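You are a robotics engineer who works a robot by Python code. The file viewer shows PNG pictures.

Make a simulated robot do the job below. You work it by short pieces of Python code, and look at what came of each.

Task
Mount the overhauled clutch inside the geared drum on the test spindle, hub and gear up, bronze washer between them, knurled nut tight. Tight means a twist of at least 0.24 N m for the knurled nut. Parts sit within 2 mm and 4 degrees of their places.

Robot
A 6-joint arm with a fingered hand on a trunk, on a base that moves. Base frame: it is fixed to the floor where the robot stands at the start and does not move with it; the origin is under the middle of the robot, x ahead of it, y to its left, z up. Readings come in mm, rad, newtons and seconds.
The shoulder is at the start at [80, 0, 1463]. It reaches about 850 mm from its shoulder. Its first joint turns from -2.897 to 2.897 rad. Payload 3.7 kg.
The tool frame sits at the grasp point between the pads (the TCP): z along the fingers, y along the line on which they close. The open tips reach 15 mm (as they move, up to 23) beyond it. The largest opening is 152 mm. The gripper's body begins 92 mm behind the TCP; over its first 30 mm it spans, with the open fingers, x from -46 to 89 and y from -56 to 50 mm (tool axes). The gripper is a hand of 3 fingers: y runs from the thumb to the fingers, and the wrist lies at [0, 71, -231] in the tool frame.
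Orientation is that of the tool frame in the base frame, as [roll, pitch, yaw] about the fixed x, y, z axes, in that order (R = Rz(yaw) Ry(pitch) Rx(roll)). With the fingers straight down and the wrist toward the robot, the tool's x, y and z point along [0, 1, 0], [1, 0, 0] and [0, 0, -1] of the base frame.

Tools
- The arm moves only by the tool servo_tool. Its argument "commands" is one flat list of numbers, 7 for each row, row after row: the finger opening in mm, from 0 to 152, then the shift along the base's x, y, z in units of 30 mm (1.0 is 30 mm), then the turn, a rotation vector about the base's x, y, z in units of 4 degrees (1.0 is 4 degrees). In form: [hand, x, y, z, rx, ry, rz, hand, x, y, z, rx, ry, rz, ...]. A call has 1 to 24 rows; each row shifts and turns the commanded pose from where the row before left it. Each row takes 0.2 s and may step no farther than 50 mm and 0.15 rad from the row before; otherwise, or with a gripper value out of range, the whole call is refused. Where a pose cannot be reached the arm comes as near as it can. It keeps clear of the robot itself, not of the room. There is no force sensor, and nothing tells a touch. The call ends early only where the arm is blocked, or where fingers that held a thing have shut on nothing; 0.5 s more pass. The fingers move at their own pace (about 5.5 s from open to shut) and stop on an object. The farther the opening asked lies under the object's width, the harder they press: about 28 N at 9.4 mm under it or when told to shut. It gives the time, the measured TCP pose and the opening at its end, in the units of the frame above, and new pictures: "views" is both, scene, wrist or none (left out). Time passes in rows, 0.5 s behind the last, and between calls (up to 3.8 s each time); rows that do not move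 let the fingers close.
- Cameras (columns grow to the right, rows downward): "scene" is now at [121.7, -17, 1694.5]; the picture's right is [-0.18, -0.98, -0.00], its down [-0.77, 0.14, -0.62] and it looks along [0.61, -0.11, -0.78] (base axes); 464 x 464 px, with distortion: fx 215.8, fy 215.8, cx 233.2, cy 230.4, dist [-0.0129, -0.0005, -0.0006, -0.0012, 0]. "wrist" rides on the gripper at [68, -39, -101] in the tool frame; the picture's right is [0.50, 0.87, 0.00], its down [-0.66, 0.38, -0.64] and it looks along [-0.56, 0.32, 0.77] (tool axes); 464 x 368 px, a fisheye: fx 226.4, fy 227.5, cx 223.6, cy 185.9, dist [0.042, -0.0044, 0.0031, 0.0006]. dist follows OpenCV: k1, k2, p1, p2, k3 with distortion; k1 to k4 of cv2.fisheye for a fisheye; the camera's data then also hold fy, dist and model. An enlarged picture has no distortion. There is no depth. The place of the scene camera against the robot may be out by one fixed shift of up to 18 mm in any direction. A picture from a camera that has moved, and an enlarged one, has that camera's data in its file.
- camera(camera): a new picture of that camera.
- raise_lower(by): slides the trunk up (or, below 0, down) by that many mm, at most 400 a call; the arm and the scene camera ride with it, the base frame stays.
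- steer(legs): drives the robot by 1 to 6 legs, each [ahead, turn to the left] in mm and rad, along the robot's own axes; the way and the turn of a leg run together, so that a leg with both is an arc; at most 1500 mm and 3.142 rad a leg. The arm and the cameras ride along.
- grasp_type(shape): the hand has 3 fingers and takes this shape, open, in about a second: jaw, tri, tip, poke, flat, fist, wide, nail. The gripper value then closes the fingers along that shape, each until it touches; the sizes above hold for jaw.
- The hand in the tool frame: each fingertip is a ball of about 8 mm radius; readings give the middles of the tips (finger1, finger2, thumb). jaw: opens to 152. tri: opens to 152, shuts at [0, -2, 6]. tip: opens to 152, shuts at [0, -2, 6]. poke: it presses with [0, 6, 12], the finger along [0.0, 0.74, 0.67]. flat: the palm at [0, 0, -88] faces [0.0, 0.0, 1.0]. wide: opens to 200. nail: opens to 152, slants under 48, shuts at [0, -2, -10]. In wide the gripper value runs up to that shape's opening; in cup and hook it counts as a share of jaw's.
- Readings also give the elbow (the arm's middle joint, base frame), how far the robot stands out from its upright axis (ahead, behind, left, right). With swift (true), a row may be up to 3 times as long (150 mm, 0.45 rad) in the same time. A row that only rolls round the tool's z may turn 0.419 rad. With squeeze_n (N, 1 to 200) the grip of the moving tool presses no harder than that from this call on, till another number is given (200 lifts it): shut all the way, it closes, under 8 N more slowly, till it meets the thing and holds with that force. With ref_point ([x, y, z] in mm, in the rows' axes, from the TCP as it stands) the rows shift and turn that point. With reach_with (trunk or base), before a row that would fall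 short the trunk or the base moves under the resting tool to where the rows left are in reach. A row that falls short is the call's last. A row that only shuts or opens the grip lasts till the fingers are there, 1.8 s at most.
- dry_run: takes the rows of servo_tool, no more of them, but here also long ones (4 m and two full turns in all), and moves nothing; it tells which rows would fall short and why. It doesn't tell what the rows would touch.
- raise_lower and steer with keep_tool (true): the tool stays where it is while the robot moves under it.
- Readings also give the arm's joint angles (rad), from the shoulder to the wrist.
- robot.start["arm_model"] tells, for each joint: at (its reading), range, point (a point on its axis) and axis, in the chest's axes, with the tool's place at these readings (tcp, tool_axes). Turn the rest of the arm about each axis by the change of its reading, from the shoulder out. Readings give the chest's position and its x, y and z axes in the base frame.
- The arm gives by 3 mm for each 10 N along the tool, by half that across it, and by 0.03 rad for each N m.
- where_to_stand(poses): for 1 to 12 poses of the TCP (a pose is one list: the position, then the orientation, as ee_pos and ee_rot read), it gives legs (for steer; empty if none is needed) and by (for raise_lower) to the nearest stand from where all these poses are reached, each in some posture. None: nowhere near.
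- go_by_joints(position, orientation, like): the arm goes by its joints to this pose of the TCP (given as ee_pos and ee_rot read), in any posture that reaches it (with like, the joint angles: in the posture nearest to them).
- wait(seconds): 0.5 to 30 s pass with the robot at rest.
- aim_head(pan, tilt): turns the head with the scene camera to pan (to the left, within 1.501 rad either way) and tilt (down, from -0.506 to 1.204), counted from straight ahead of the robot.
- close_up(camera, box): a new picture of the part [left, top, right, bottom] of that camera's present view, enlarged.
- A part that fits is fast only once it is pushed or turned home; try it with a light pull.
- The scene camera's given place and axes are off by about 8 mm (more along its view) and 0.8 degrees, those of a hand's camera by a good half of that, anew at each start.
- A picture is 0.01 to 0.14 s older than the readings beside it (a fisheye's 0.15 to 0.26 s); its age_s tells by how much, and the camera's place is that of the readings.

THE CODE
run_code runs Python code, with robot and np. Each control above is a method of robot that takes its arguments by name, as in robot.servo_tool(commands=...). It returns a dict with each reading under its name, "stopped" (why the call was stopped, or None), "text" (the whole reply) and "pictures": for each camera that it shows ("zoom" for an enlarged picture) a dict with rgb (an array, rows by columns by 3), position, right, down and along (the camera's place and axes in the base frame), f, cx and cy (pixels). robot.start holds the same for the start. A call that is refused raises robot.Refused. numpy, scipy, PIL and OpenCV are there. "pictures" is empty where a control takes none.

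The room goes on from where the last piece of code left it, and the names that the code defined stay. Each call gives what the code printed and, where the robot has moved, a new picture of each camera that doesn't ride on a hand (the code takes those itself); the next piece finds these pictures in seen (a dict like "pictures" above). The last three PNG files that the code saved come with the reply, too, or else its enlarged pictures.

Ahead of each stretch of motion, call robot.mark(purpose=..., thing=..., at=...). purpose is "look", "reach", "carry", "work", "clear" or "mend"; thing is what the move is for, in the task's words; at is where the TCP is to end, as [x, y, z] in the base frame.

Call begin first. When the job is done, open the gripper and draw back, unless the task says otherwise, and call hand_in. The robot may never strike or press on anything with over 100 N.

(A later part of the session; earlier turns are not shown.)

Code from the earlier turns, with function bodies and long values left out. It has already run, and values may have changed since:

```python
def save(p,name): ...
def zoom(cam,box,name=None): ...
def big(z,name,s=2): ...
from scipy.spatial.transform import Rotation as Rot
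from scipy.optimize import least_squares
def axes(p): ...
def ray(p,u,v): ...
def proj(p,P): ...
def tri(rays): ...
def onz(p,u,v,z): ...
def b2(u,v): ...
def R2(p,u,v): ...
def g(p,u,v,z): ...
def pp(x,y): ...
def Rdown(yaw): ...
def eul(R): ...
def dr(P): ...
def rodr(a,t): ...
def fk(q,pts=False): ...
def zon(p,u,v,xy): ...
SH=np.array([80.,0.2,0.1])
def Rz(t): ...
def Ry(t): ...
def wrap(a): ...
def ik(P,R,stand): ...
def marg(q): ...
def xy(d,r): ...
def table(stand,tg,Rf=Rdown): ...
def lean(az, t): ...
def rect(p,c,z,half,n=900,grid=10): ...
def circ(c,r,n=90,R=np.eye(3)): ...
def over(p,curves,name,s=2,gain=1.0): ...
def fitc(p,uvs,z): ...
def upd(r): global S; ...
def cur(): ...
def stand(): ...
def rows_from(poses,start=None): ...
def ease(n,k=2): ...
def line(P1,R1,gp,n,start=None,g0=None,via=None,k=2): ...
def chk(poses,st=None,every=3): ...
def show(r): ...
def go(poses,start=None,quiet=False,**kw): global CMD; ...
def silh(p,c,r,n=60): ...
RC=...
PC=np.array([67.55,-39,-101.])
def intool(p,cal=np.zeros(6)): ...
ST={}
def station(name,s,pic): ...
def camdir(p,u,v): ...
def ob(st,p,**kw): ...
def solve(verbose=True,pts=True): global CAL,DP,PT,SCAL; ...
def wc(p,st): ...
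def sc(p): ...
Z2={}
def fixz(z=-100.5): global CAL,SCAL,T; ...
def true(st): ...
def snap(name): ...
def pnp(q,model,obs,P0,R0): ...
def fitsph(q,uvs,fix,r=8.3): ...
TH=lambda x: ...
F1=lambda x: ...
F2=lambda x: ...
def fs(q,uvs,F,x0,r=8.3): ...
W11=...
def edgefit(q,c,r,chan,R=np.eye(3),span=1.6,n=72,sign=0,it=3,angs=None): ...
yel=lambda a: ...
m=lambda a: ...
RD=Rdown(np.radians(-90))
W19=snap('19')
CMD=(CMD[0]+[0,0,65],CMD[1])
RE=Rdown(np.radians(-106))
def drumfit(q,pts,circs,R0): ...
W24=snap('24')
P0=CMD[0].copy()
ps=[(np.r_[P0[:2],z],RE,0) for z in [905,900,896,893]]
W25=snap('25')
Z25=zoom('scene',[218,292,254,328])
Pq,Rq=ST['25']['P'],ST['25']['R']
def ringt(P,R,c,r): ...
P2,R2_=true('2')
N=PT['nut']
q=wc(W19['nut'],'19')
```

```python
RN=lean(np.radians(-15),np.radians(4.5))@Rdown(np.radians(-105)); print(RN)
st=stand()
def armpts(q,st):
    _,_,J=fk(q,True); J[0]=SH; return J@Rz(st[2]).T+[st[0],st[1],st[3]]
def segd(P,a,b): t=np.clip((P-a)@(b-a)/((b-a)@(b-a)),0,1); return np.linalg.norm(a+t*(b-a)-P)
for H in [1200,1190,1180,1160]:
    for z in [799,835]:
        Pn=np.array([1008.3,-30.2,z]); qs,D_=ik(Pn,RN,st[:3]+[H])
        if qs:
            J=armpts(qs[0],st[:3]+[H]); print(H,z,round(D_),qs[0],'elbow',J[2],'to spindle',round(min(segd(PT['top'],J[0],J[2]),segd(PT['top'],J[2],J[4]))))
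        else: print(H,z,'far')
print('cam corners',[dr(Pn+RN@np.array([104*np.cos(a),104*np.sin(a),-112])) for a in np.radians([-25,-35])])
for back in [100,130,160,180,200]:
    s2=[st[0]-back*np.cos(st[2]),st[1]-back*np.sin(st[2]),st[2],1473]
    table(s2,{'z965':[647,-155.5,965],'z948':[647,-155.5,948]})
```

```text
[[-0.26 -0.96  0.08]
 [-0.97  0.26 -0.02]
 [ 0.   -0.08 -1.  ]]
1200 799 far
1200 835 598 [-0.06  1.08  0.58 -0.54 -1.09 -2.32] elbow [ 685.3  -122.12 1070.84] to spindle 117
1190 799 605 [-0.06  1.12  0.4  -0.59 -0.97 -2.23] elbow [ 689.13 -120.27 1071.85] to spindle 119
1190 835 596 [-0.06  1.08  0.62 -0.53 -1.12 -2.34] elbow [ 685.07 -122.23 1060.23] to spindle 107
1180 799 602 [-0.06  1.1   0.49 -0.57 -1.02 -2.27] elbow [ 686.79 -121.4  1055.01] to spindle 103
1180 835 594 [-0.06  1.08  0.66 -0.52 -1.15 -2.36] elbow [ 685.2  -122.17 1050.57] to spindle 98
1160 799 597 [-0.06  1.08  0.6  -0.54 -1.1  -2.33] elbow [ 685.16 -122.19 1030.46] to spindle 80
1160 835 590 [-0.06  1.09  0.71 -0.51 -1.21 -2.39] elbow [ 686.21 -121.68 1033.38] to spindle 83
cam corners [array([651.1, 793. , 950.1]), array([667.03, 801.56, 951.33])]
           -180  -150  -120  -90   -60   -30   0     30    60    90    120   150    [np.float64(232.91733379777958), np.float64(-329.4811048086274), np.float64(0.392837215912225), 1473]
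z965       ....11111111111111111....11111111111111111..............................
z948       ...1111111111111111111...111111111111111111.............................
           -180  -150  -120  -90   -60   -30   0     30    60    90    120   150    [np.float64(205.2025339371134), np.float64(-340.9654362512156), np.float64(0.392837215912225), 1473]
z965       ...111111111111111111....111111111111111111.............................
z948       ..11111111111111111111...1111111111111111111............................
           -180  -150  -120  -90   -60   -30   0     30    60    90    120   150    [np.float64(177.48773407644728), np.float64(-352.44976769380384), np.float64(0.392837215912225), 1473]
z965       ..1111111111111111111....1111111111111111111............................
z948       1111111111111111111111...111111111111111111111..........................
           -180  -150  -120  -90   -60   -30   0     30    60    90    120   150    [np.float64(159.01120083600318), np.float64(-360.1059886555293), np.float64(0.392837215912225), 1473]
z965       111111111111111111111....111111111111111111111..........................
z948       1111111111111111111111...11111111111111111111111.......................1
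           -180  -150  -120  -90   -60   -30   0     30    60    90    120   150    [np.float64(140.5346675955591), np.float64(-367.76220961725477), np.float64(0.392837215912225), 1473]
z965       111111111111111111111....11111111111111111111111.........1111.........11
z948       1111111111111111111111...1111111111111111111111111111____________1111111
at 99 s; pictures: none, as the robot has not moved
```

```python
P0=np.r_[CMD[0][:2],898.5]; Pu=np.r_[P0[:2],965]
ps=[(P0,RE,44),(P0,RE,44)]+[(np.r_[P0[:2],z],RE,44) for z in [906,922,943,965]]
ps+=line([1008.3,-30.2,835+291],RN,46,15,start=(Pu,RE),via=[[646,-155,1020],[850,-90,1100]],k=1); chk(ps)
t=robot.dry_run(commands=rows_from(ps,CMD))['text']; print(t)
if 'would fall short' not in t:
    robot.mark(purpose='clear',thing='geared drum',at=[646.4,-154.4,965])
    r=go(ps[:2],start=CMD,quiet=True); print(r['finger_gap'])
    W26=snap('26'); W26['d']=zoom('wrist',[105,65,325,285]); over(W26['d'],[],'b.png',gain=1.7)
    if r['finger_gap']>36:
        robot.mark(purpose='reach',thing='knurled nut',at=[1008,-30,800])
        r=go(ps[2:],start=CMD); W27=snap('27'); big(W27['full'],'a.png')
```

```text
0 [ 646.4 -154.4  898.5] [-0.22 -0.23  1.92 -0.55 -1.25 -2.19] 0.64 408
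3 [ 646.4 -154.4  922. ] [-0.22 -0.23  2.01 -0.54 -1.33 -2.24] 0.55 388
6 [ 652.93 -152.44  983.33] [-0.21 -0.18  2.2  -0.52 -1.54 -2.37] 0.36 343
9 [ 721.74 -130.23 1034.71] [-0.15  0.08  2.14 -0.5  -1.66 -2.51] 0.35 359
12 [ 799.95 -104.15 1069.29] [-0.11  0.33  1.92 -0.49 -1.66 -2.56] 0.35 410
15 [ 880.56  -76.44 1096.33] [-0.08  0.57  1.59 -0.48 -1.56 -2.55] 0.44 475
18 [ 962.44  -47.22 1117.26] [-0.06  0.85  1.12 -0.49 -1.36 -2.47] 0.53 550
20 [1008.3  -30.2 1126. ] [-0.06  1.08  0.65 -0.53 -1.15 -2.36] 0.61 594
every row is in reach
fingertips at the last pose, as now bent (base frame): [[994.0, -43.0, 1135.0], [1002.0, -13.0, 1135.0], [1023.0, -35.0, 1137.0]]
err [-1.6 -0.8 -0.5] [0.32 0.06 0.23]
27.4
at 100 s; pictures: scene, b.png
```

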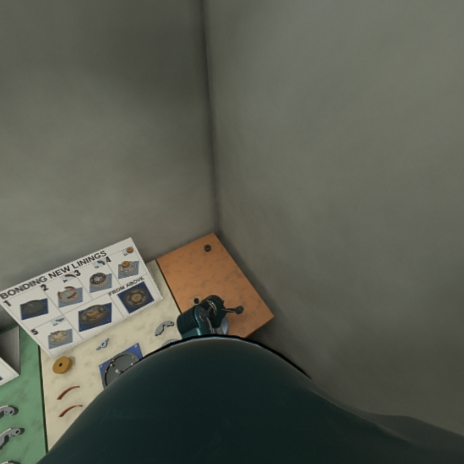

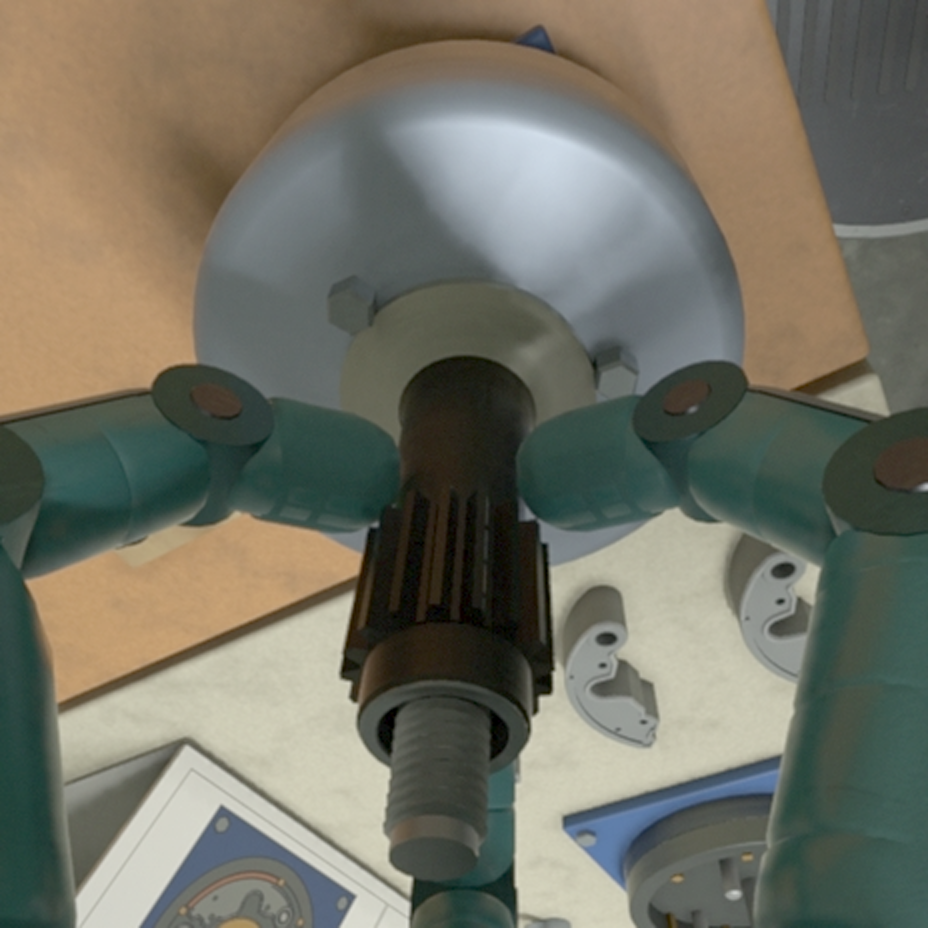

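```python
robot.mark(purpose='reach',thing='knurled nut',at=[1008,-30,800])
pp_=[(P0,RE,47)]+[(P,R,47) for P,R,_ in ps[2:]]
r=go(pp_,start=CMD); W27=snap('27'); big(W27['full'],'a.png'); print(ST['27'])
```

```text
stopped: None
clock: 105.0
ee_pos: [1007.2, -30.3, 1125.6]
ee_rot: [-3.066, 0.008, -1.827]
finger_gap: 48.1
shape: nail
fingertips: [[27.0, 16.3, -9.1], [-28.1, 15.6, -8.6], [-0.4, -32.2, -9.5]]
joint angles: [-0.054, 1.068, 0.0, 0.677, -0.511, -1.159, -2.37]
elbow: [684.8, -123.2, 1337.9]
joints allow a turn about the tool's z of: [0.175, -0.524]
trunk travel left (down, up): [-833.0, 7.0]
robot x, y, heading: [324.9, -293.9, 0.394]
stands out: [798.0, 268.0, 304.0, 304.0]
chest position: [325.2, -291.1, 1473.4]
chest axes: [[0.9238, 0.3828, 0.0001], [-0.3828, 0.9238, 0.0], [-0.0001, 0.0, 1.0]]
head pan, tilt: [-0.18, 0.901]
err [-1.1 -0.1 -0.4] [0.49 0.05 0.32]
{'Pe': array([1007.2,  -30.3, 1125.6]), 'Pc': array([1008.28,  -30.22, 1126.89]), 'R': array([[-0.25, -0.96,  0.07],
       [-0.97,  0.25, -0.01],
       [-0.01, -0.07, -1.  ]]), 'Pk': array([1006.46,  -30.79, 1125.77]), 'P': array([1007.74,  -30.26, 1126.24])}
at 105 s; pictures: scene, a.png
```

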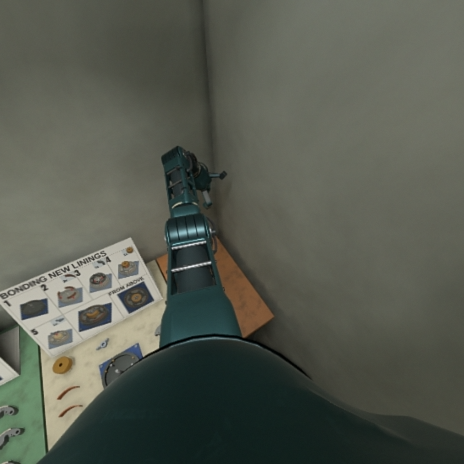

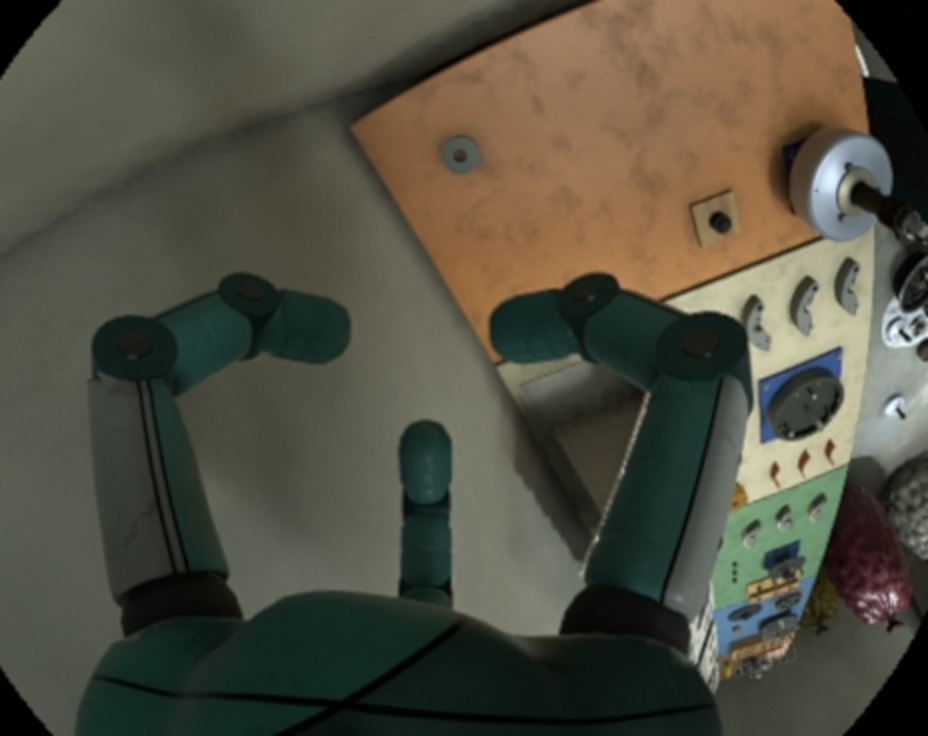

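```python
r=robot.raise_lower(by=-291); upd(r); show(r); CMD=(CMD[0]-[0,0,291],CMD[1])
W28=snap('28'); big(W28['full'],'a.png'); W28['n']=zoom('wrist',[155,100,275,220]); over(W28['n'],[],'b.png',gain=1.6); print(ST['28'])
W28['sp']=zoom('wrist',[370,150,464,368]); over(W28['sp'],[],'c.png',gain=1.4)
```

```text
stopped: None
clock: 108.9
ee_pos: [1008.4, -29.0, 834.9]
ee_rot: [-3.07, 0.004, -1.829]
finger_gap: 48.1
shape: nail
fingertips: [[27.0, 16.3, -9.1], [-28.1, 15.6, -8.6], [-0.4, -32.2, -9.5]]
joint angles: [-0.054, 1.068, 0.0, 0.684, -0.511, -1.162, -2.374]
elbow: [685.6, -122.9, 1045.4]
trunk travel left (down, up): [-542.0, 298.0]
robot x, y, heading: [325.0, -293.9, 0.394]
stands out: [798.0, 268.0, 304.0, 304.0]
chest position: [326.6, -289.8, 1180.8]
chest axes: [[0.9238, 0.3828, -0.0002], [-0.3828, 0.9238, 0.0], [0.0002, 0.0001, 1.0]]
head pan, tilt: [-0.18, 0.901]
{'Pe': array([1008.4,  -29. ,  834.9]), 'Pc': array([1009.46,  -29.47,  835.58]), 'R': array([[-0.25, -0.96,  0.07],
       [-0.97,  0.25, -0.01],
       [-0.01, -0.07, -1.  ]]), 'Pk': array([1008.42,  -29.57,  835.08]), 'P': array([1008.93,  -29.23,  835.24])}
at 109 s; pictures: scene, a.png, b.png, c.png
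```

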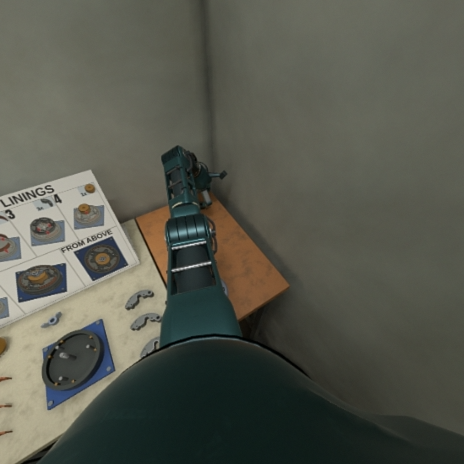

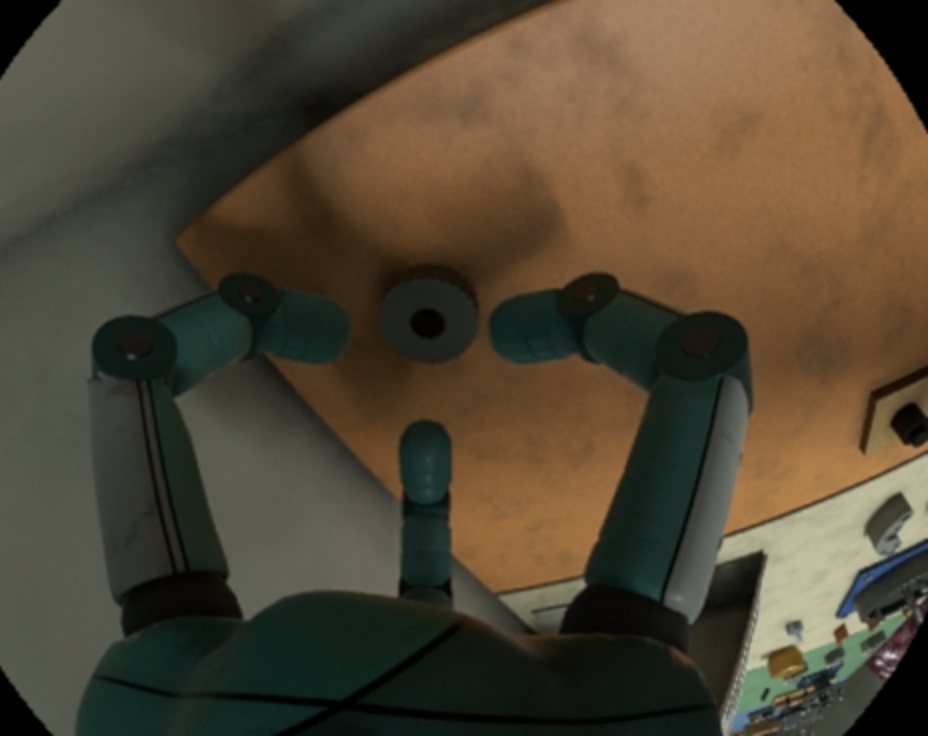

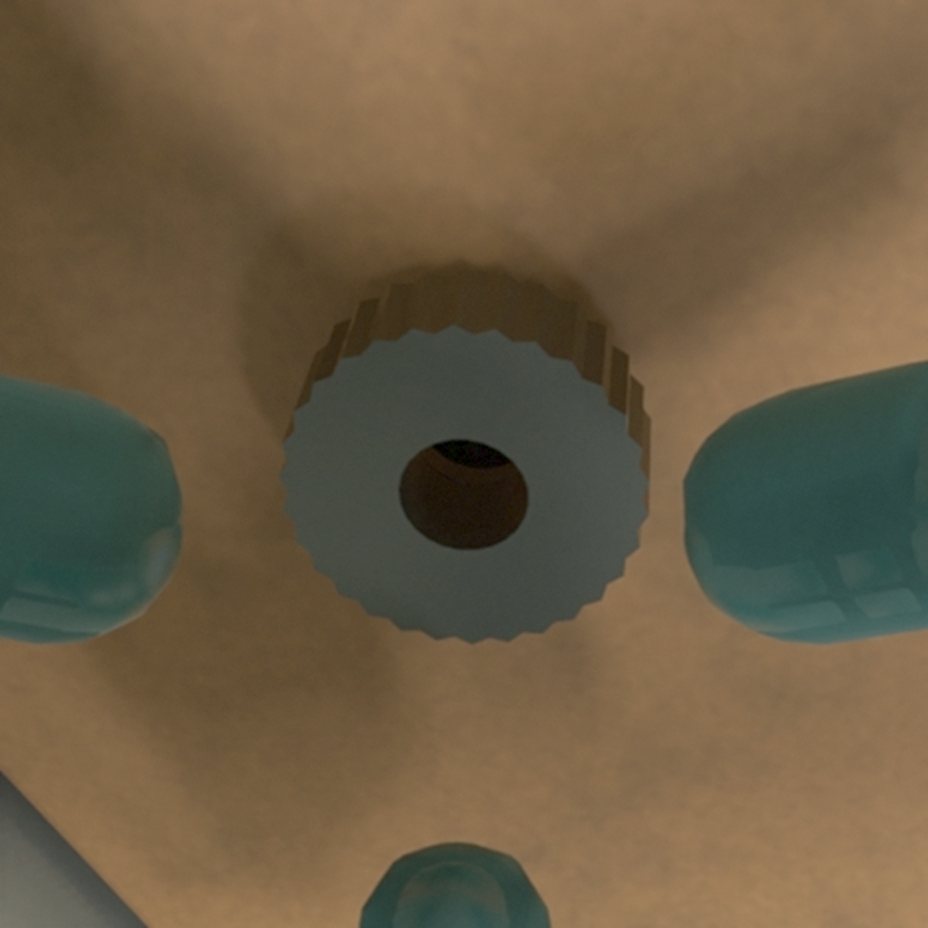

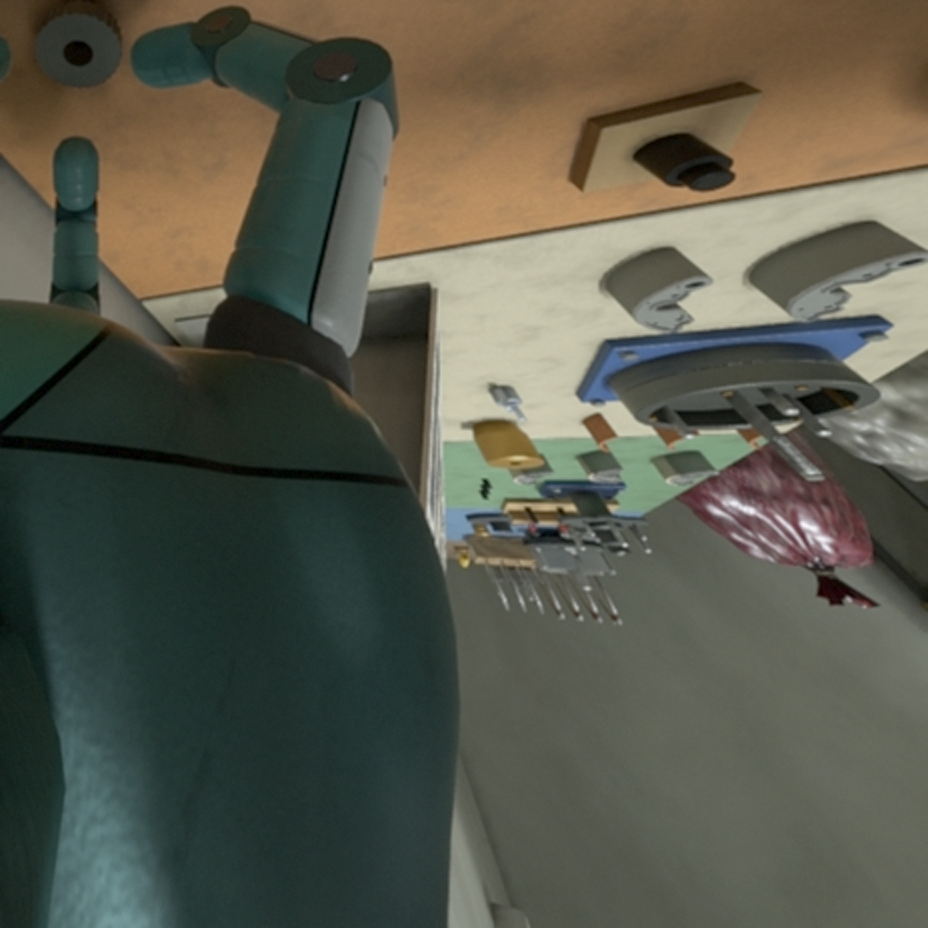

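```python
q=wc(W28['n'],'28')
un=[(281,474),(294,411),(341,359),(414,329),(498,329),(575,362),(628,416),(649,480),(640,545),(603,601),(545,632),(473,644),(402,630),(338,594),(296,540)]
for z in [815,816,817,818,819]: print(z,fitc(q,un,z),fitc(q,[(399,492),(462,439),(529,496),(467,550)],z))
c,_=fitc(q,un,817.2); Pq,Rq=ST['28']['P'],ST['28']['R']
Pk_=g(q,377,340,817.2); print('knurl bottom',zon(q,392,283,Pk_[:2]))
tgt=np.r_[c[:2]+(Rq@[0,0,10])[:2],800.3]; d=tgt-Pq; print(d)
ps=line(CMD[0]+d,RN,47,5,start=CMD,k=1); ps+=[(ps[-1][0],RN,0)]*2
t=robot.dry_run(commands=rows_from(ps,CMD))['text']; print(t)
if 'would fall short' not in t:
    r=go(ps,start=CMD,squeeze_n=15); W29=snap('29'); W29['n']=zoom('wrist',[150,125,280,255]); over(W29['n'],[],'b.png',gain=1.7); print(ST['29'])
```

```text
815 (array([1008.99,  -27.66,   17.95]), np.float64(0.16177714522682862)) (array([1009.03,  -27.61,    6.29]), np.float64(0.0052233239449099855))
816 (array([1009.04,  -28.3 ,   17.82]), np.float64(0.1605666067141236)) (array([1009.08,  -28.26,    6.24]), np.float64(0.005184239118963596))
817 (array([1009.09,  -28.95,   17.68]), np.float64(0.159356068162527)) (array([1009.13,  -28.9 ,    6.2 ]), np.float64(0.005145154268989316))
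818 (array([1009.14,  -29.59,   17.55]), np.float64(0.15814552979966479)) (array([1009.18,  -29.54,    6.15]), np.float64(0.005106069438016725))
819 (array([1009.19,  -30.23,   17.41]), np.float64(0.15693499118107468)) (array([1009.23,  -30.19,    6.1 ]), np.float64(0.00506698460208721))
knurl bottom [1020.6   -42.61  805.66]
[  0.89   0.03 -34.94]
every row is in reach
fingertips at the last pose, as now bent (base frame): [[985.0, -52.0, 807.0], [1000.0, 1.0, 807.0], [1039.0, -38.0, 812.0]]
stopped: None
clock: 111.9
ee_pos: [1008.0, -31.1, 798.3]
ee_rot: [-3.07, 0.004, -1.829]
finger_gap: 31.0
shape: nail
fingertips: [[18.2, 10.8, -11.2], [-20.7, 12.1, -9.5], [0.7, -25.0, -11.6]]
joint angles: [-0.054, 1.075, 0.0, 0.529, -0.548, -1.037, -2.292]
elbow: [685.4, -123.5, 1051.9]
joints allow a turn about the tool's z of: [0.0, -0.524]
trunk travel left (down, up): [-542.0, 298.0]
robot x, y, heading: [325.0, -293.9, 0.394]
stands out: [795.0, 268.0, 304.0, 304.0]
chest position: [326.6, -289.8, 1181.3]
chest axes: [[0.9238, 0.3828, -0.0002], [-0.3828, 0.9238, 0.0], [0.0002, 0.0001, 1.0]]
head pan, tilt: [-0.18, 0.901]
err [-1.19 -0.93 -1.76] [0.32 0.33 0.21]
{'Pe': array([1008. ,  -31.1,  798.3]), 'Pc': array([1008.06,  -29.97,  798.68]), 'R': array([[-0.25, -0.96,  0.07],
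       [-0.97,  0.25, -0.01],
       [-0.  , -0.07, -1.  ]]), 'Pk': array([1007.64,  -29.86,  798.53]), 'P': array([1008.03,  -30.53,  798.49])}
at 112 s; pictures: scene, b.png
```

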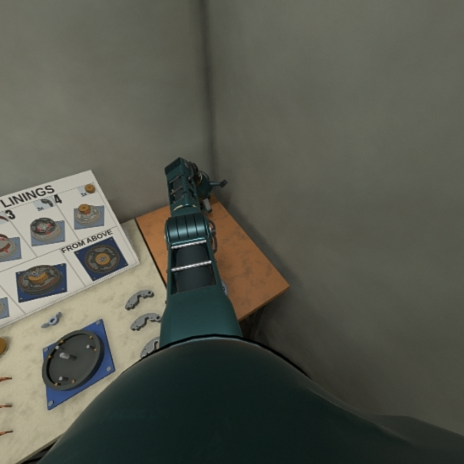

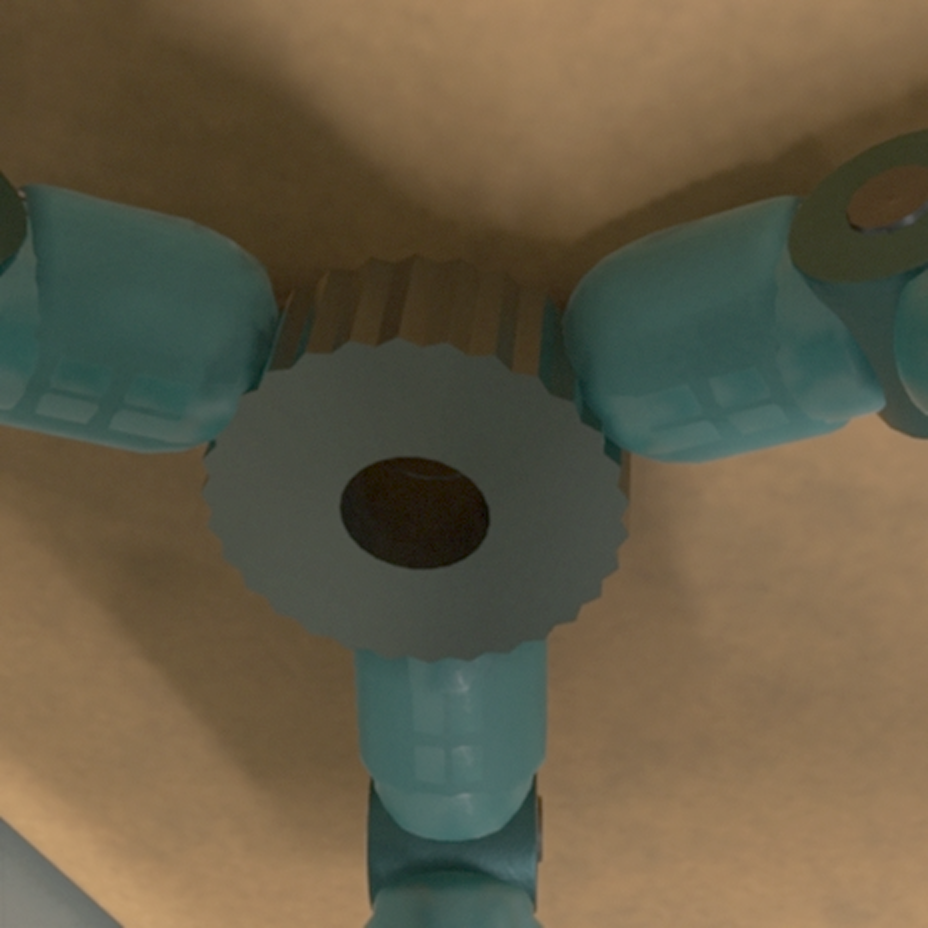

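```python
robot.mark(purpose='carry',thing='knurled nut',at=[647,-155,965])
P0=CMD[0].copy(); r=go([(P0+[0,0,d],RN,0) for d in [4,10,18]],start=CMD,quiet=True); print(r['finger_gap'])
z1=zoom('wrist',[150,125,280,255]); over(z1,[],'a.png',gain=1.7)
r=robot.wait(seconds=1); upd(r); print(r['finger_gap']); z2=zoom('wrist',[150,125,280,255]); over(z2,[],'b.png',gain=1.7)
```

```text
err [-0.89 -0.33 -0.46] [0.39 0.13 0.32]
30.6
30.6
at 114 s; pictures: scene, a.png, b.png
```

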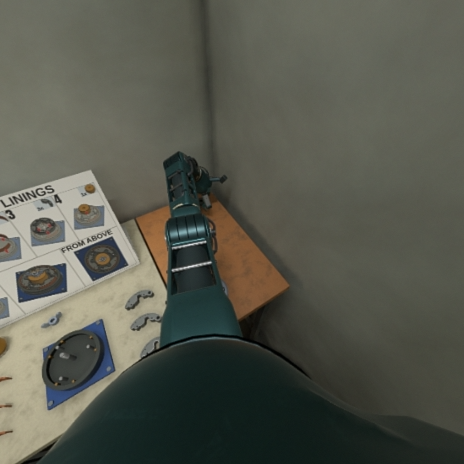

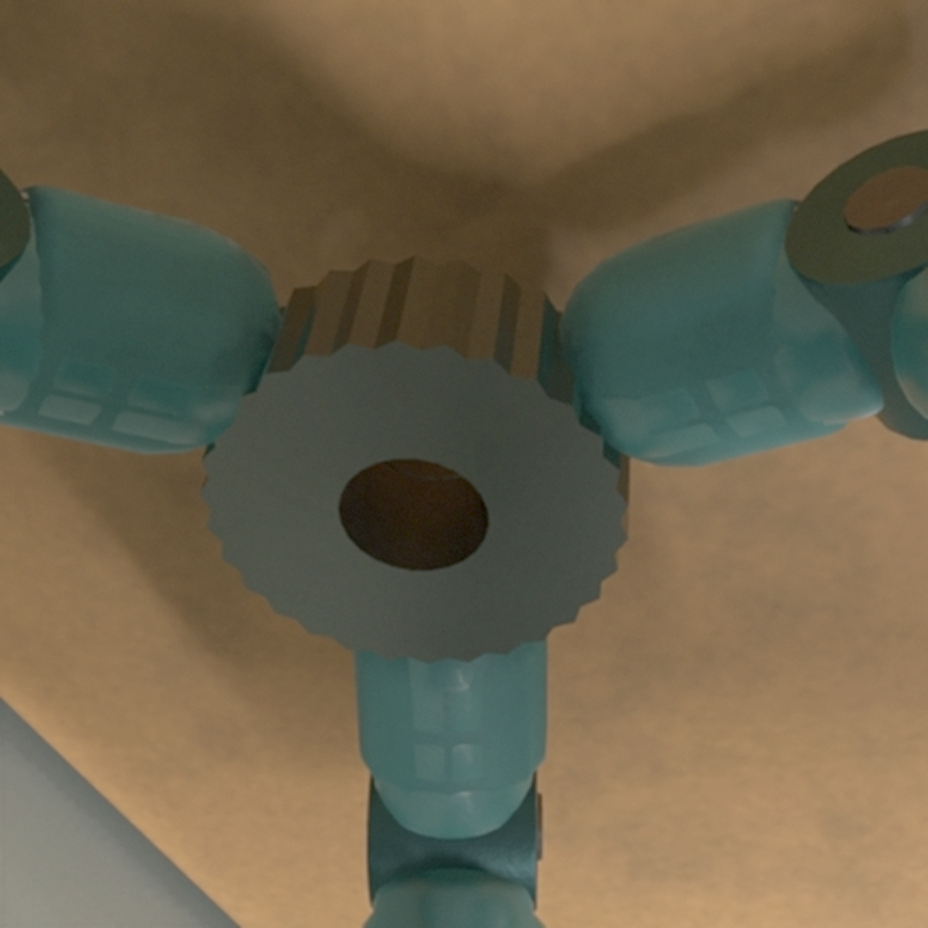

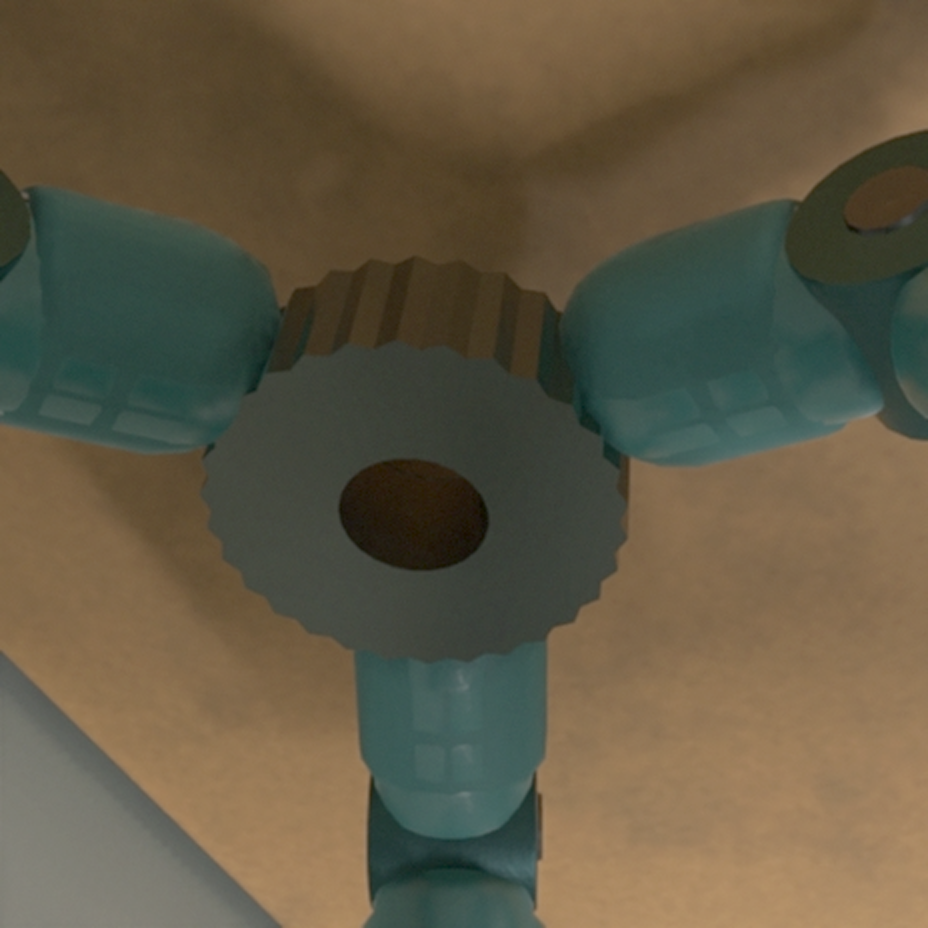

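```python
def nutfit(q,tips,hole,R0,P0,pairs=(),rt=17.65,rh=6.19):
    rays=[R2(q,*u) for u in tips]; rh_=[R2(q,*u) for u in hole]
    def f(x):
        R=Rot.from_rotvec(R0@np.r_[x[3:5],0]).as_matrix()@R0; n=R[:,2]; c=x[:3]
        hit=lambda o,d:o+d*((c-o)@n)/(d@n)
        r=[np.linalg.norm(hit(*a)-c)-rt for a in rays]+[np.linalg.norm(hit(*a)-c)-rh for a in rh_]
        for a,b in pairs:
            p=hit(*R2(q,*a)); o,d=R2(q,*b); m=np.cross(n,d); r.append((p-o)@m/np.linalg.norm(m))
        return r
    s=least_squares(f,np.r_[P0,0,0],x_scale=[1,1,1,.01,.01]); return s.x[:3],Rot.from_rotvec(R0@np.r_[s.x[3:5],0]).as_matrix()@R0,np.abs(s.fun).max()
tips=[(265,373),(304,355),(349,344),(397,341),(445,346),(492,359),(535,378),(572,403),(602,434),(620,468),(628,503),(627,538),(618,571),(600,600),(575,624),(544,642),(507,654),(469,661),(429,661),(387,657),(346,647),(307,632),(272,612),(243,586),(221,557),(207,526),(201,492),(204,459)]
Pn,Rn,e=nutfit(intool(z2,CAL),tips,[(339,508),(406,458),(489,520),(422,571)],RN.T,[0,0,-18],pairs=[((349,344),(371,259)),((397,341),(415,256)),((304,355),(330,270))]); print(Pn,np.degrees(Rn[:2,2]),e)
st=stand(); SP=np.array([647,-155.5])
def Rcone(yaw,th): return Rdown(yaw)@rodr(np.array([1.,0,0]),-np.radians(th))
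print(Rcone(0,8)@[0,-25,0])
for th in [4,6,8]:
  for back in [180,200,220,235,250]:
    s2=[st[0]-back*np.cos(st[2]),st[1]-back*np.sin(st[2]),st[2],1476]; o=[]
    for z in [976,958]:
        m=[];Ds=[]
        for a in range(-50,276,5):
            R=Rcone(np.radians(a),th); qs,D_=ik(np.r_[SP,z]+R@[0,0,10],R,s2); m.append(marg(qs[0]) if qs else -1); Ds.append(D_)
        o+=[round(float(min(m)),2),round(max(Ds))]
    print(th,back,o)
```

```text
[ -0.04  -2.02 -19.98] [-1.26 -3.53] 0.2058467698844062
[ 0.   24.76 -3.48]
4 180 [-0.21, 573, -0.13, 582]
4 200 [-0.11, 591, 0.0, 599]
4 220 [-1.0, 608, -1.0, 617]
4 235 [-1.0, 622, -1.0, 630]
4 250 [-1.0, 635, -1.0, 643]
6 180 [-0.21, 565, -0.14, 574]
6 200 [-0.13, 583, -0.03, 591]
6 220 [0.01, 600, -1.0, 609]
6 235 [-1.0, 614, -1.0, 622]
6 250 [-1.0, 627, -1.0, 635]
8 180 [-0.21, 557, -0.14, 566]
8 200 [-0.14, 575, -0.05, 584]
8 220 [-0.03, 593, 0.09, 601]
8 235 [0.13, 606, -1.0, 614]
8 250 [-1.0, 620, -1.0, 628]
at 114 s; pictures: none, as the robot has not moved
```

```python
def scan(th,back,H,z,st):
    s2=[st[0]-back*np.cos(st[2]),st[1]-back*np.sin(st[2]),st[2],H]; m=[];Ds=[]
    for a in range(-50,276,5):
        R=Rcone(np.radians(a),th); qs,D_=ik(np.r_[SP,z]+R@[0,0,10],R,s2); m.append(marg(qs[0]) if qs else -1); Ds.append(D_)
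    return round(float(min(m)),2),round(max(Ds))
for th in [8,10]:
    for back in [218,224,230]: print(th,back,[scan(th,back,1478,z,st) for z in [974,968,962,958]])
r=robot.raise_lower(by=295); upd(r); print(r['stopped'],r['ee_pos'],r['finger_gap'],r['chest position'])
if not r['stopped']:
    r=robot.steer(legs=[[-222,0]]); upd(r); show(r)
W30=snap('30'); big(W30['full'],'a.png'); W30['n']=zoom('wrist',[150,125,280,255]); over(W30['n'],[],'b.png',gain=1.7); print(ST.pop('30'))
```

```text
8 218 [(-0.02, 593), (0.02, 596), (0.05, 598), (0.08, 600)]
8 224 [(0.03, 598), (0.07, 601), (0.12, 604), (0.16, 606)]
8 230 [(0.09, 603), (0.15, 606), (-1.0, 609), (-1.0, 611)]
10 218 [(-0.04, 585), (-0.01, 588), (0.02, 591), (0.04, 593)]
10 224 [(-0.0, 590), (0.03, 593), (0.06, 596), (0.09, 598)]
10 230 [(0.04, 596), (0.08, 599), (0.12, 601), (0.16, 603)]
None [1007.4, -29.5, 1112.3] 30.9 [326.3, -291.1, 1476.3]
stopped: None
clock: 120.5
ee_pos: [801.4, -115.5, 1113.3]
ee_rot: [-3.069, 0.006, -1.825]
finger_gap: 30.9
shape: nail
fingertips: [[18.2, 10.8, -11.2], [-20.1, 11.9, -10.8], [-0.1, -24.2, -10.9]]
joint angles: [-0.054, 1.068, 0.0, 0.613, -0.527, -1.101, -2.335]
elbow: [480.6, -207.5, 1345.1]
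trunk travel left (down, up): [-838.0, 2.0]
robot x, y, heading: [119.4, -376.1, 0.396]
stands out: [795.0, 268.0, 304.0, 304.0]
chest position: [120.5, -375.4, 1477.4]
chest axes: [[0.923, 0.3848, -0.0001], [-0.3848, 0.923, 0.0], [0.0001, 0.0, 1.0]]
head pan, tilt: [-0.18, 0.901]
{'Pe': array([ 801.4, -115.5, 1113.3]), 'Pc': array([ 802.11, -115.36, 1112.67]), 'R': array([[-0.25, -0.97,  0.07],
       [-0.97,  0.25, -0.01],
       [-0.01, -0.07, -1.  ]]), 'Pk': array([ 801.84, -113.51, 1112.94]), 'P': array([ 801.76, -115.43, 1112.99])}
at 121 s; pictures: scene, a.png, b.png
```

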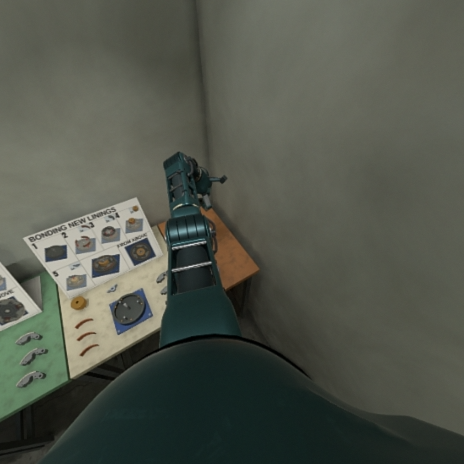

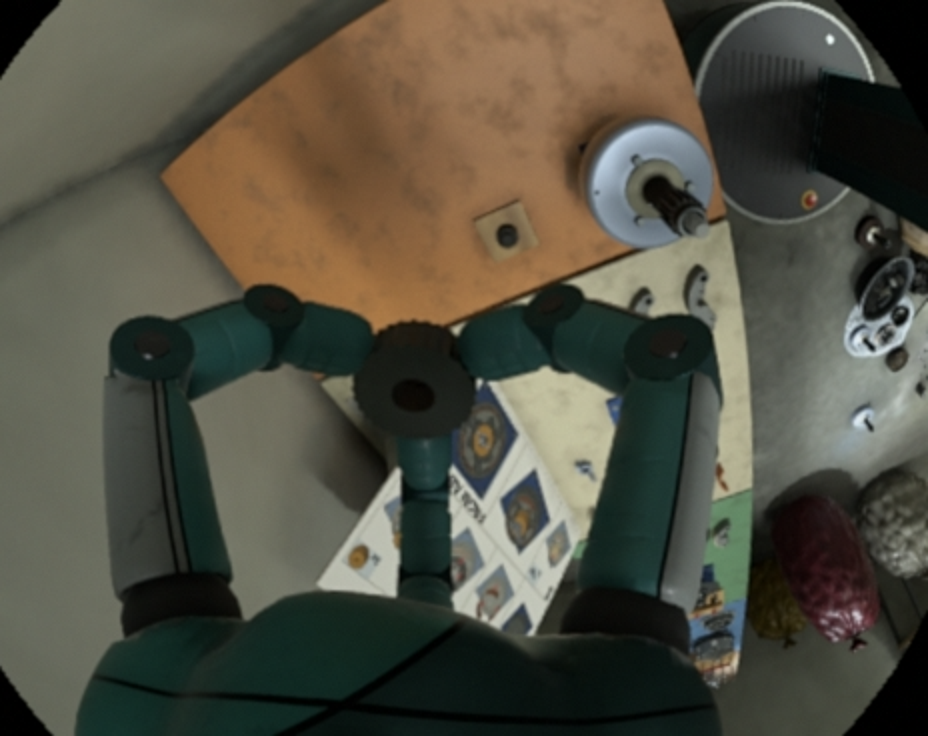

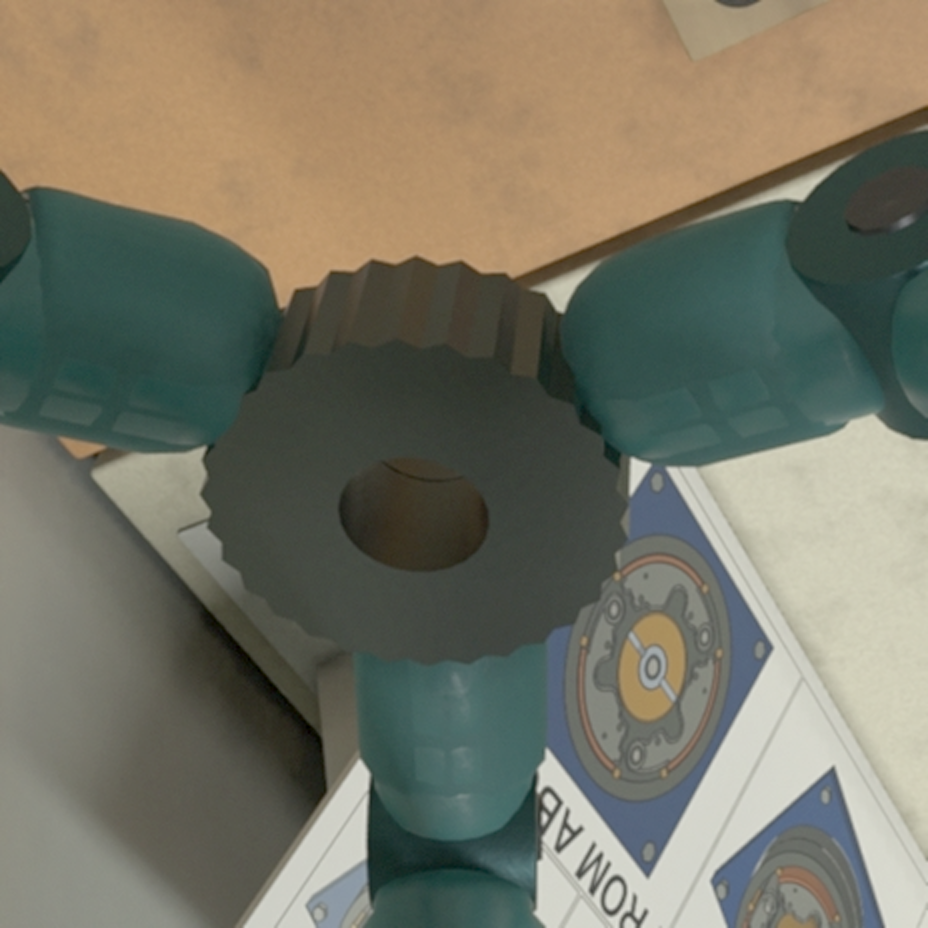

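```python
def level(yaw,n):
    R=Rdown(yaw); a=R@n; ax=np.cross(a,[0,0,1.]); return Rot.from_rotvec(ax/np.linalg.norm(ax)*np.arcsin(np.linalg.norm(ax))).as_matrix()@R
nn=Rn[:,2].copy(); RS=level(np.radians(-88),nn)
tg_=np.r_[SP,1013]-RS@Pn
ps=line(tg_,RS,0,11,via=[[680,-147,1060]]); chk(ps)
for a in range(-88,-260,-15):
    R=level(np.radians(a),nn); qs,D_=ik(np.r_[SP,978]-R@Pn,R,stand()); print(a,round(D_),round(marg(qs[0]),2) if qs else None,end=' | ')
t=robot.dry_run(commands=rows_from(ps))['text']; print(t)
if 'would fall short' not in t:
    r=go(ps); W31=snap('31'); W31['n']=zoom('wrist',[150,95,280,225]); over(W31['n'],[],'b.png',gain=1.7); print(ST['31'])
    W31['t']=zoom('wrist',[185,115,245,175]); over(W31['t'],[],'a.png',gain=1.7)
```

```text
0 [ 793.68 -117.5  1109.86] [-0.05  1.    0.74 -0.5  -1.15 -2.39] 0.62 588
3 [ 741.01 -131.12 1082.8 ] [-0.06  0.74  1.19 -0.42 -1.28 -2.55] 0.46 540
6 [ 689.07 -144.43 1045.99] [-0.06  0.53  1.45 -0.35 -1.3  -2.64] 0.36 501
9 [ 650.33 -154.13 1000.52] [-0.06  0.37  1.54 -0.3  -1.21 -2.69] 0.31 484
10 [ 646.21 -155.13  992.94] [-0.06  0.35  1.54 -0.29 -1.19 -2.7 ] 0.3 485
-88 504 0.34 | -103 513 0.66 | -118 527 0.7 | -133 544 0.56 | -148 562 0.42 | -163 581 0.31 | -178 600 0.26 | -193 616 None | -208 630 None | -223 639 None | -238 645 None | -253 647 None | every row is in reach
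fingertips at the last pose, as now bent (base frame): [[636.0, -174.0, 1002.0], [634.0, -135.0, 1003.0], [670.0, -154.0, 1004.0]]
stopped: None
clock: 123.2
ee_pos: [647.0, -153.8, 990.2]
ee_rot: [-3.075, 0.019, -1.531]
finger_gap: 30.6
shape: nail
fingertips: [[18.2, 10.8, -11.2], [-20.1, 11.9, -10.8], [-0.1, -24.2, -10.9]]
joint angles: [-0.068, 0.351, 0.0, 1.538, -0.298, -1.182, -2.698]
elbow: [330.8, -277.3, 1167.5]
joints allow a turn about the tool's z of: [1.92, -0.175]
trunk travel left (down, up): [-838.0, 2.0]
robot x, y, heading: [119.4, -376.0, 0.396]
stands out: [645.0, 268.0, 304.0, 304.0]
chest position: [120.8, -375.2, 1477.4]
chest axes: [[0.923, 0.3848, -0.0003], [-0.3848, 0.923, -0.0001], [0.0002, 0.0002, 1.0]]
head pan, tilt: [-0.18, 0.901]
err [ 0.79  1.33 -2.74] [-0.17 -0.29  0.24]
{'Pe': array([ 647. , -153.8,  990.2]), 'Pc': array([ 647.77, -154.01,  990.55]), 'R': array([[ 0.04, -1.  ,  0.06],
       [-1.  , -0.04,  0.02],
       [-0.02, -0.07, -1.  ]]), 'Pk': array([ 646.78, -153.39,  992.2 ]), 'P': array([ 647.39, -153.9 ,  990.37])}
at 123 s; pictures: scene, b.png, a.png
```

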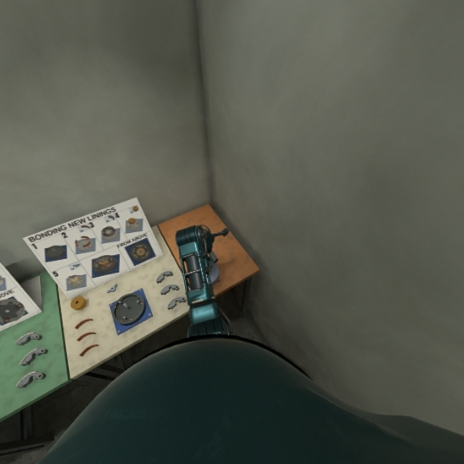

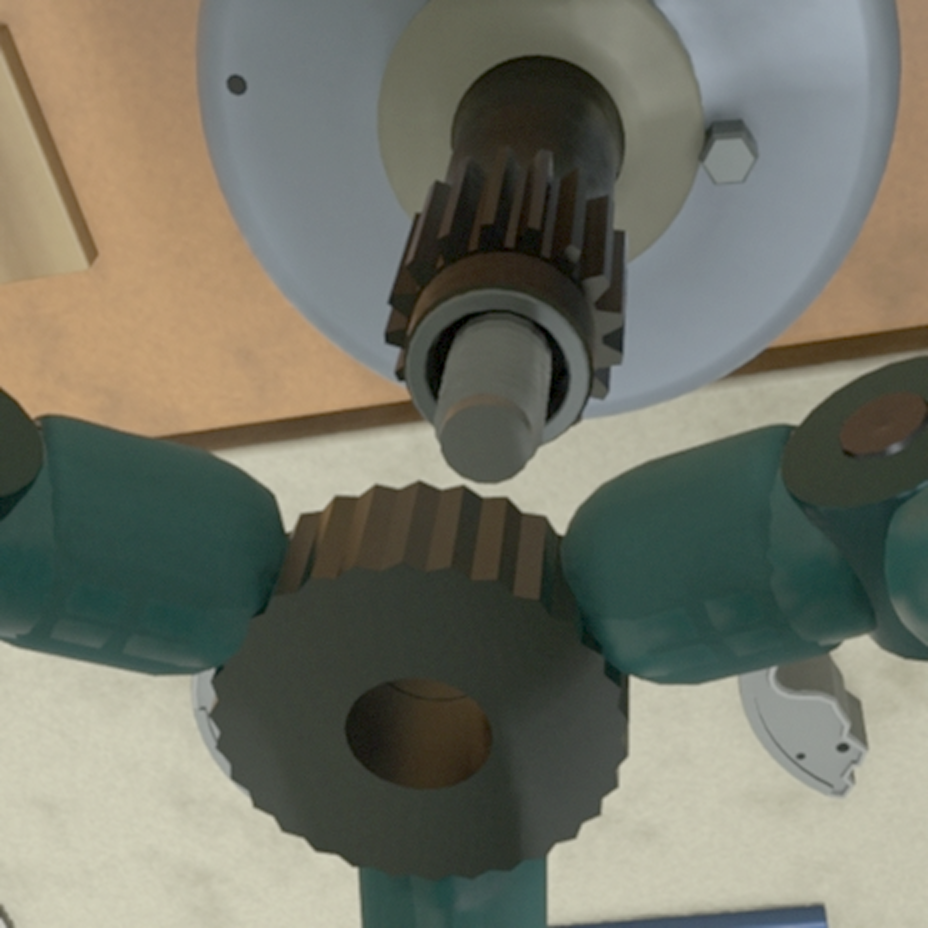

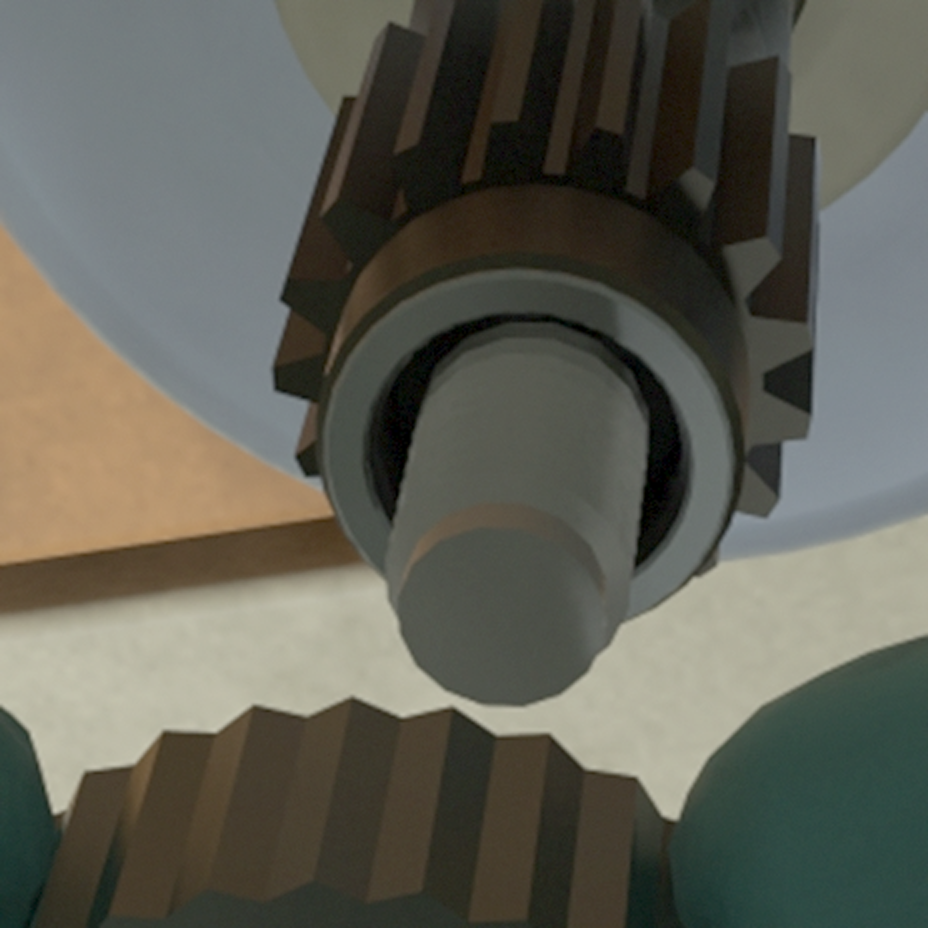

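```python
q=wc(W31['t'],'31'); Pq,Rq=ST['31']['P'],ST['31']['R']
tp=[(397,600),(413,563),(449,535),(494,526),(542,535),(582,562),(605,603),(610,643),(586,676),(550,699),(505,706),(458,696),(420,671),(400,636)]
ring=[(363,450),(410,350),(525,310),(645,355),(693,465),(665,553),(372,500)]
for z in [964,965.5,967]: print(z,fitc(q,tp,z),fitc(q,ring,z-15.6))
print('tip radius earlier',fitc(wc(W11['cl'],'11'),[(559,710),(572,672),(618,648),(655,680),(642,728),(597,752)],PT['top'][2]))
a=drumfit(intool(W31['n'],CAL),dict(h=(237,85),b2=(729,161)),{(41.8,25.3):[(378,115),(390,50),(425,2),(655,0),(692,52),(703,120),(690,190),(640,252),(400,195)]},RD.T); print('drum',Pq+Rq@a[0],a[2])
print('nut top',Pq+Rq@Pn,'nut bottom',Pq+Rq@(Pn-18*nn),'axis',np.degrees((Rq@nn)[:2]))
q=intool(W30['n'],CAL)
for h in [10,11,12]:
    o,d=R2(q,440,481); c=Pn-h*nn; p=o+d*((c-o)@nn)/(d@nn); print(h,np.linalg.norm(p-c))
```

```text
964 (array([ 646.81, -155.16,    5.05]), np.float64(0.23962097251079495)) (array([ 646.72, -154.95,    8.57]), np.float64(0.12889907104318787))
965.5 (array([ 647.16, -156.01,    4.99]), np.float64(0.23702497045128634)) (array([ 647.04, -155.72,    8.48]), np.float64(0.12764401501905454))
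967 (array([ 647.51, -156.86,    4.94]), np.float64(0.23442896839330185)) (array([ 647.36, -156.49,    8.4 ]), np.float64(0.126388959003517))
tip radius earlier (array([ 647.1 , -155.09,    5.17]), np.float64(0.23353707289185))
drum [ 645.26 -155.16  830.25] 2.8531826327806016
nut top [ 648.1  -154.22 1010.44] nut bottom [ 648.17 -154.27  992.44] axis [-0.23  0.14]
10 4.947705316628052
11 5.80029777366041
12 6.66338039382543
at 123 s; pictures: none, as the robot has not moved
```

```python
P0=CMD[0]+[-1.05,-1.5,0]
ps=[(P0-[0,0,d],RS,0) for d in [5,14,21,25,28,30.5,32.5]]
r=go(ps,start=CMD)
def nutlook(name,save_='b.png'):
    W=snap(name); W['n']=zoom('wrist',[150,125,280,255]); over(W['n'],[],save_,gain=1.7); s=ST[name]
    print('Pe',s['Pe'],'Pc',s['Pc'],'Pk',s['Pk'],'cmd',CMD[0],'nut top',s['P']+s['R']@Pn); return W
W32=nutlook('32')
```

```text
stopped: None
clock: 125.2
ee_pos: [645.2, -156.3, 960.1]
ee_rot: [-3.077, 0.019, -1.533]
finger_gap: 30.7
shape: nail
fingertips: [[18.2, 10.8, -11.2], [-20.1, 11.9, -10.8], [-0.1, -24.2, -10.9]]
joint angles: [-0.065, 0.337, 0.0, 1.436, -0.312, -1.072, -2.663]
elbow: [323.7, -281.6, 1165.2]
joints allow a turn about the tool's z of: [2.269, -0.175]
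trunk travel left (down, up): [-838.0, 2.0]
robot x, y, heading: [119.4, -376.0, 0.396]
stands out: [644.0, 268.0, 304.0, 304.0]
chest position: [120.6, -375.3, 1477.4]
chest axes: [[0.923, 0.3848, -0.0002], [-0.3848, 0.923, 0.0], [0.0001, 0.0001, 1.0]]
head pan, tilt: [-0.18, 0.901]
err [ 0.04  0.33 -0.34] [-0.17 -0.17  0.12]
Pe [ 645.2 -156.3  960.1] Pc [ 647.33 -157.23  959.68] Pk [ 646.42 -154.86  959.68] cmd [ 645.16 -156.63  960.44] nut top [ 647.01 -157.08  979.95]
at 125 s; pictures: scene, b.png
```

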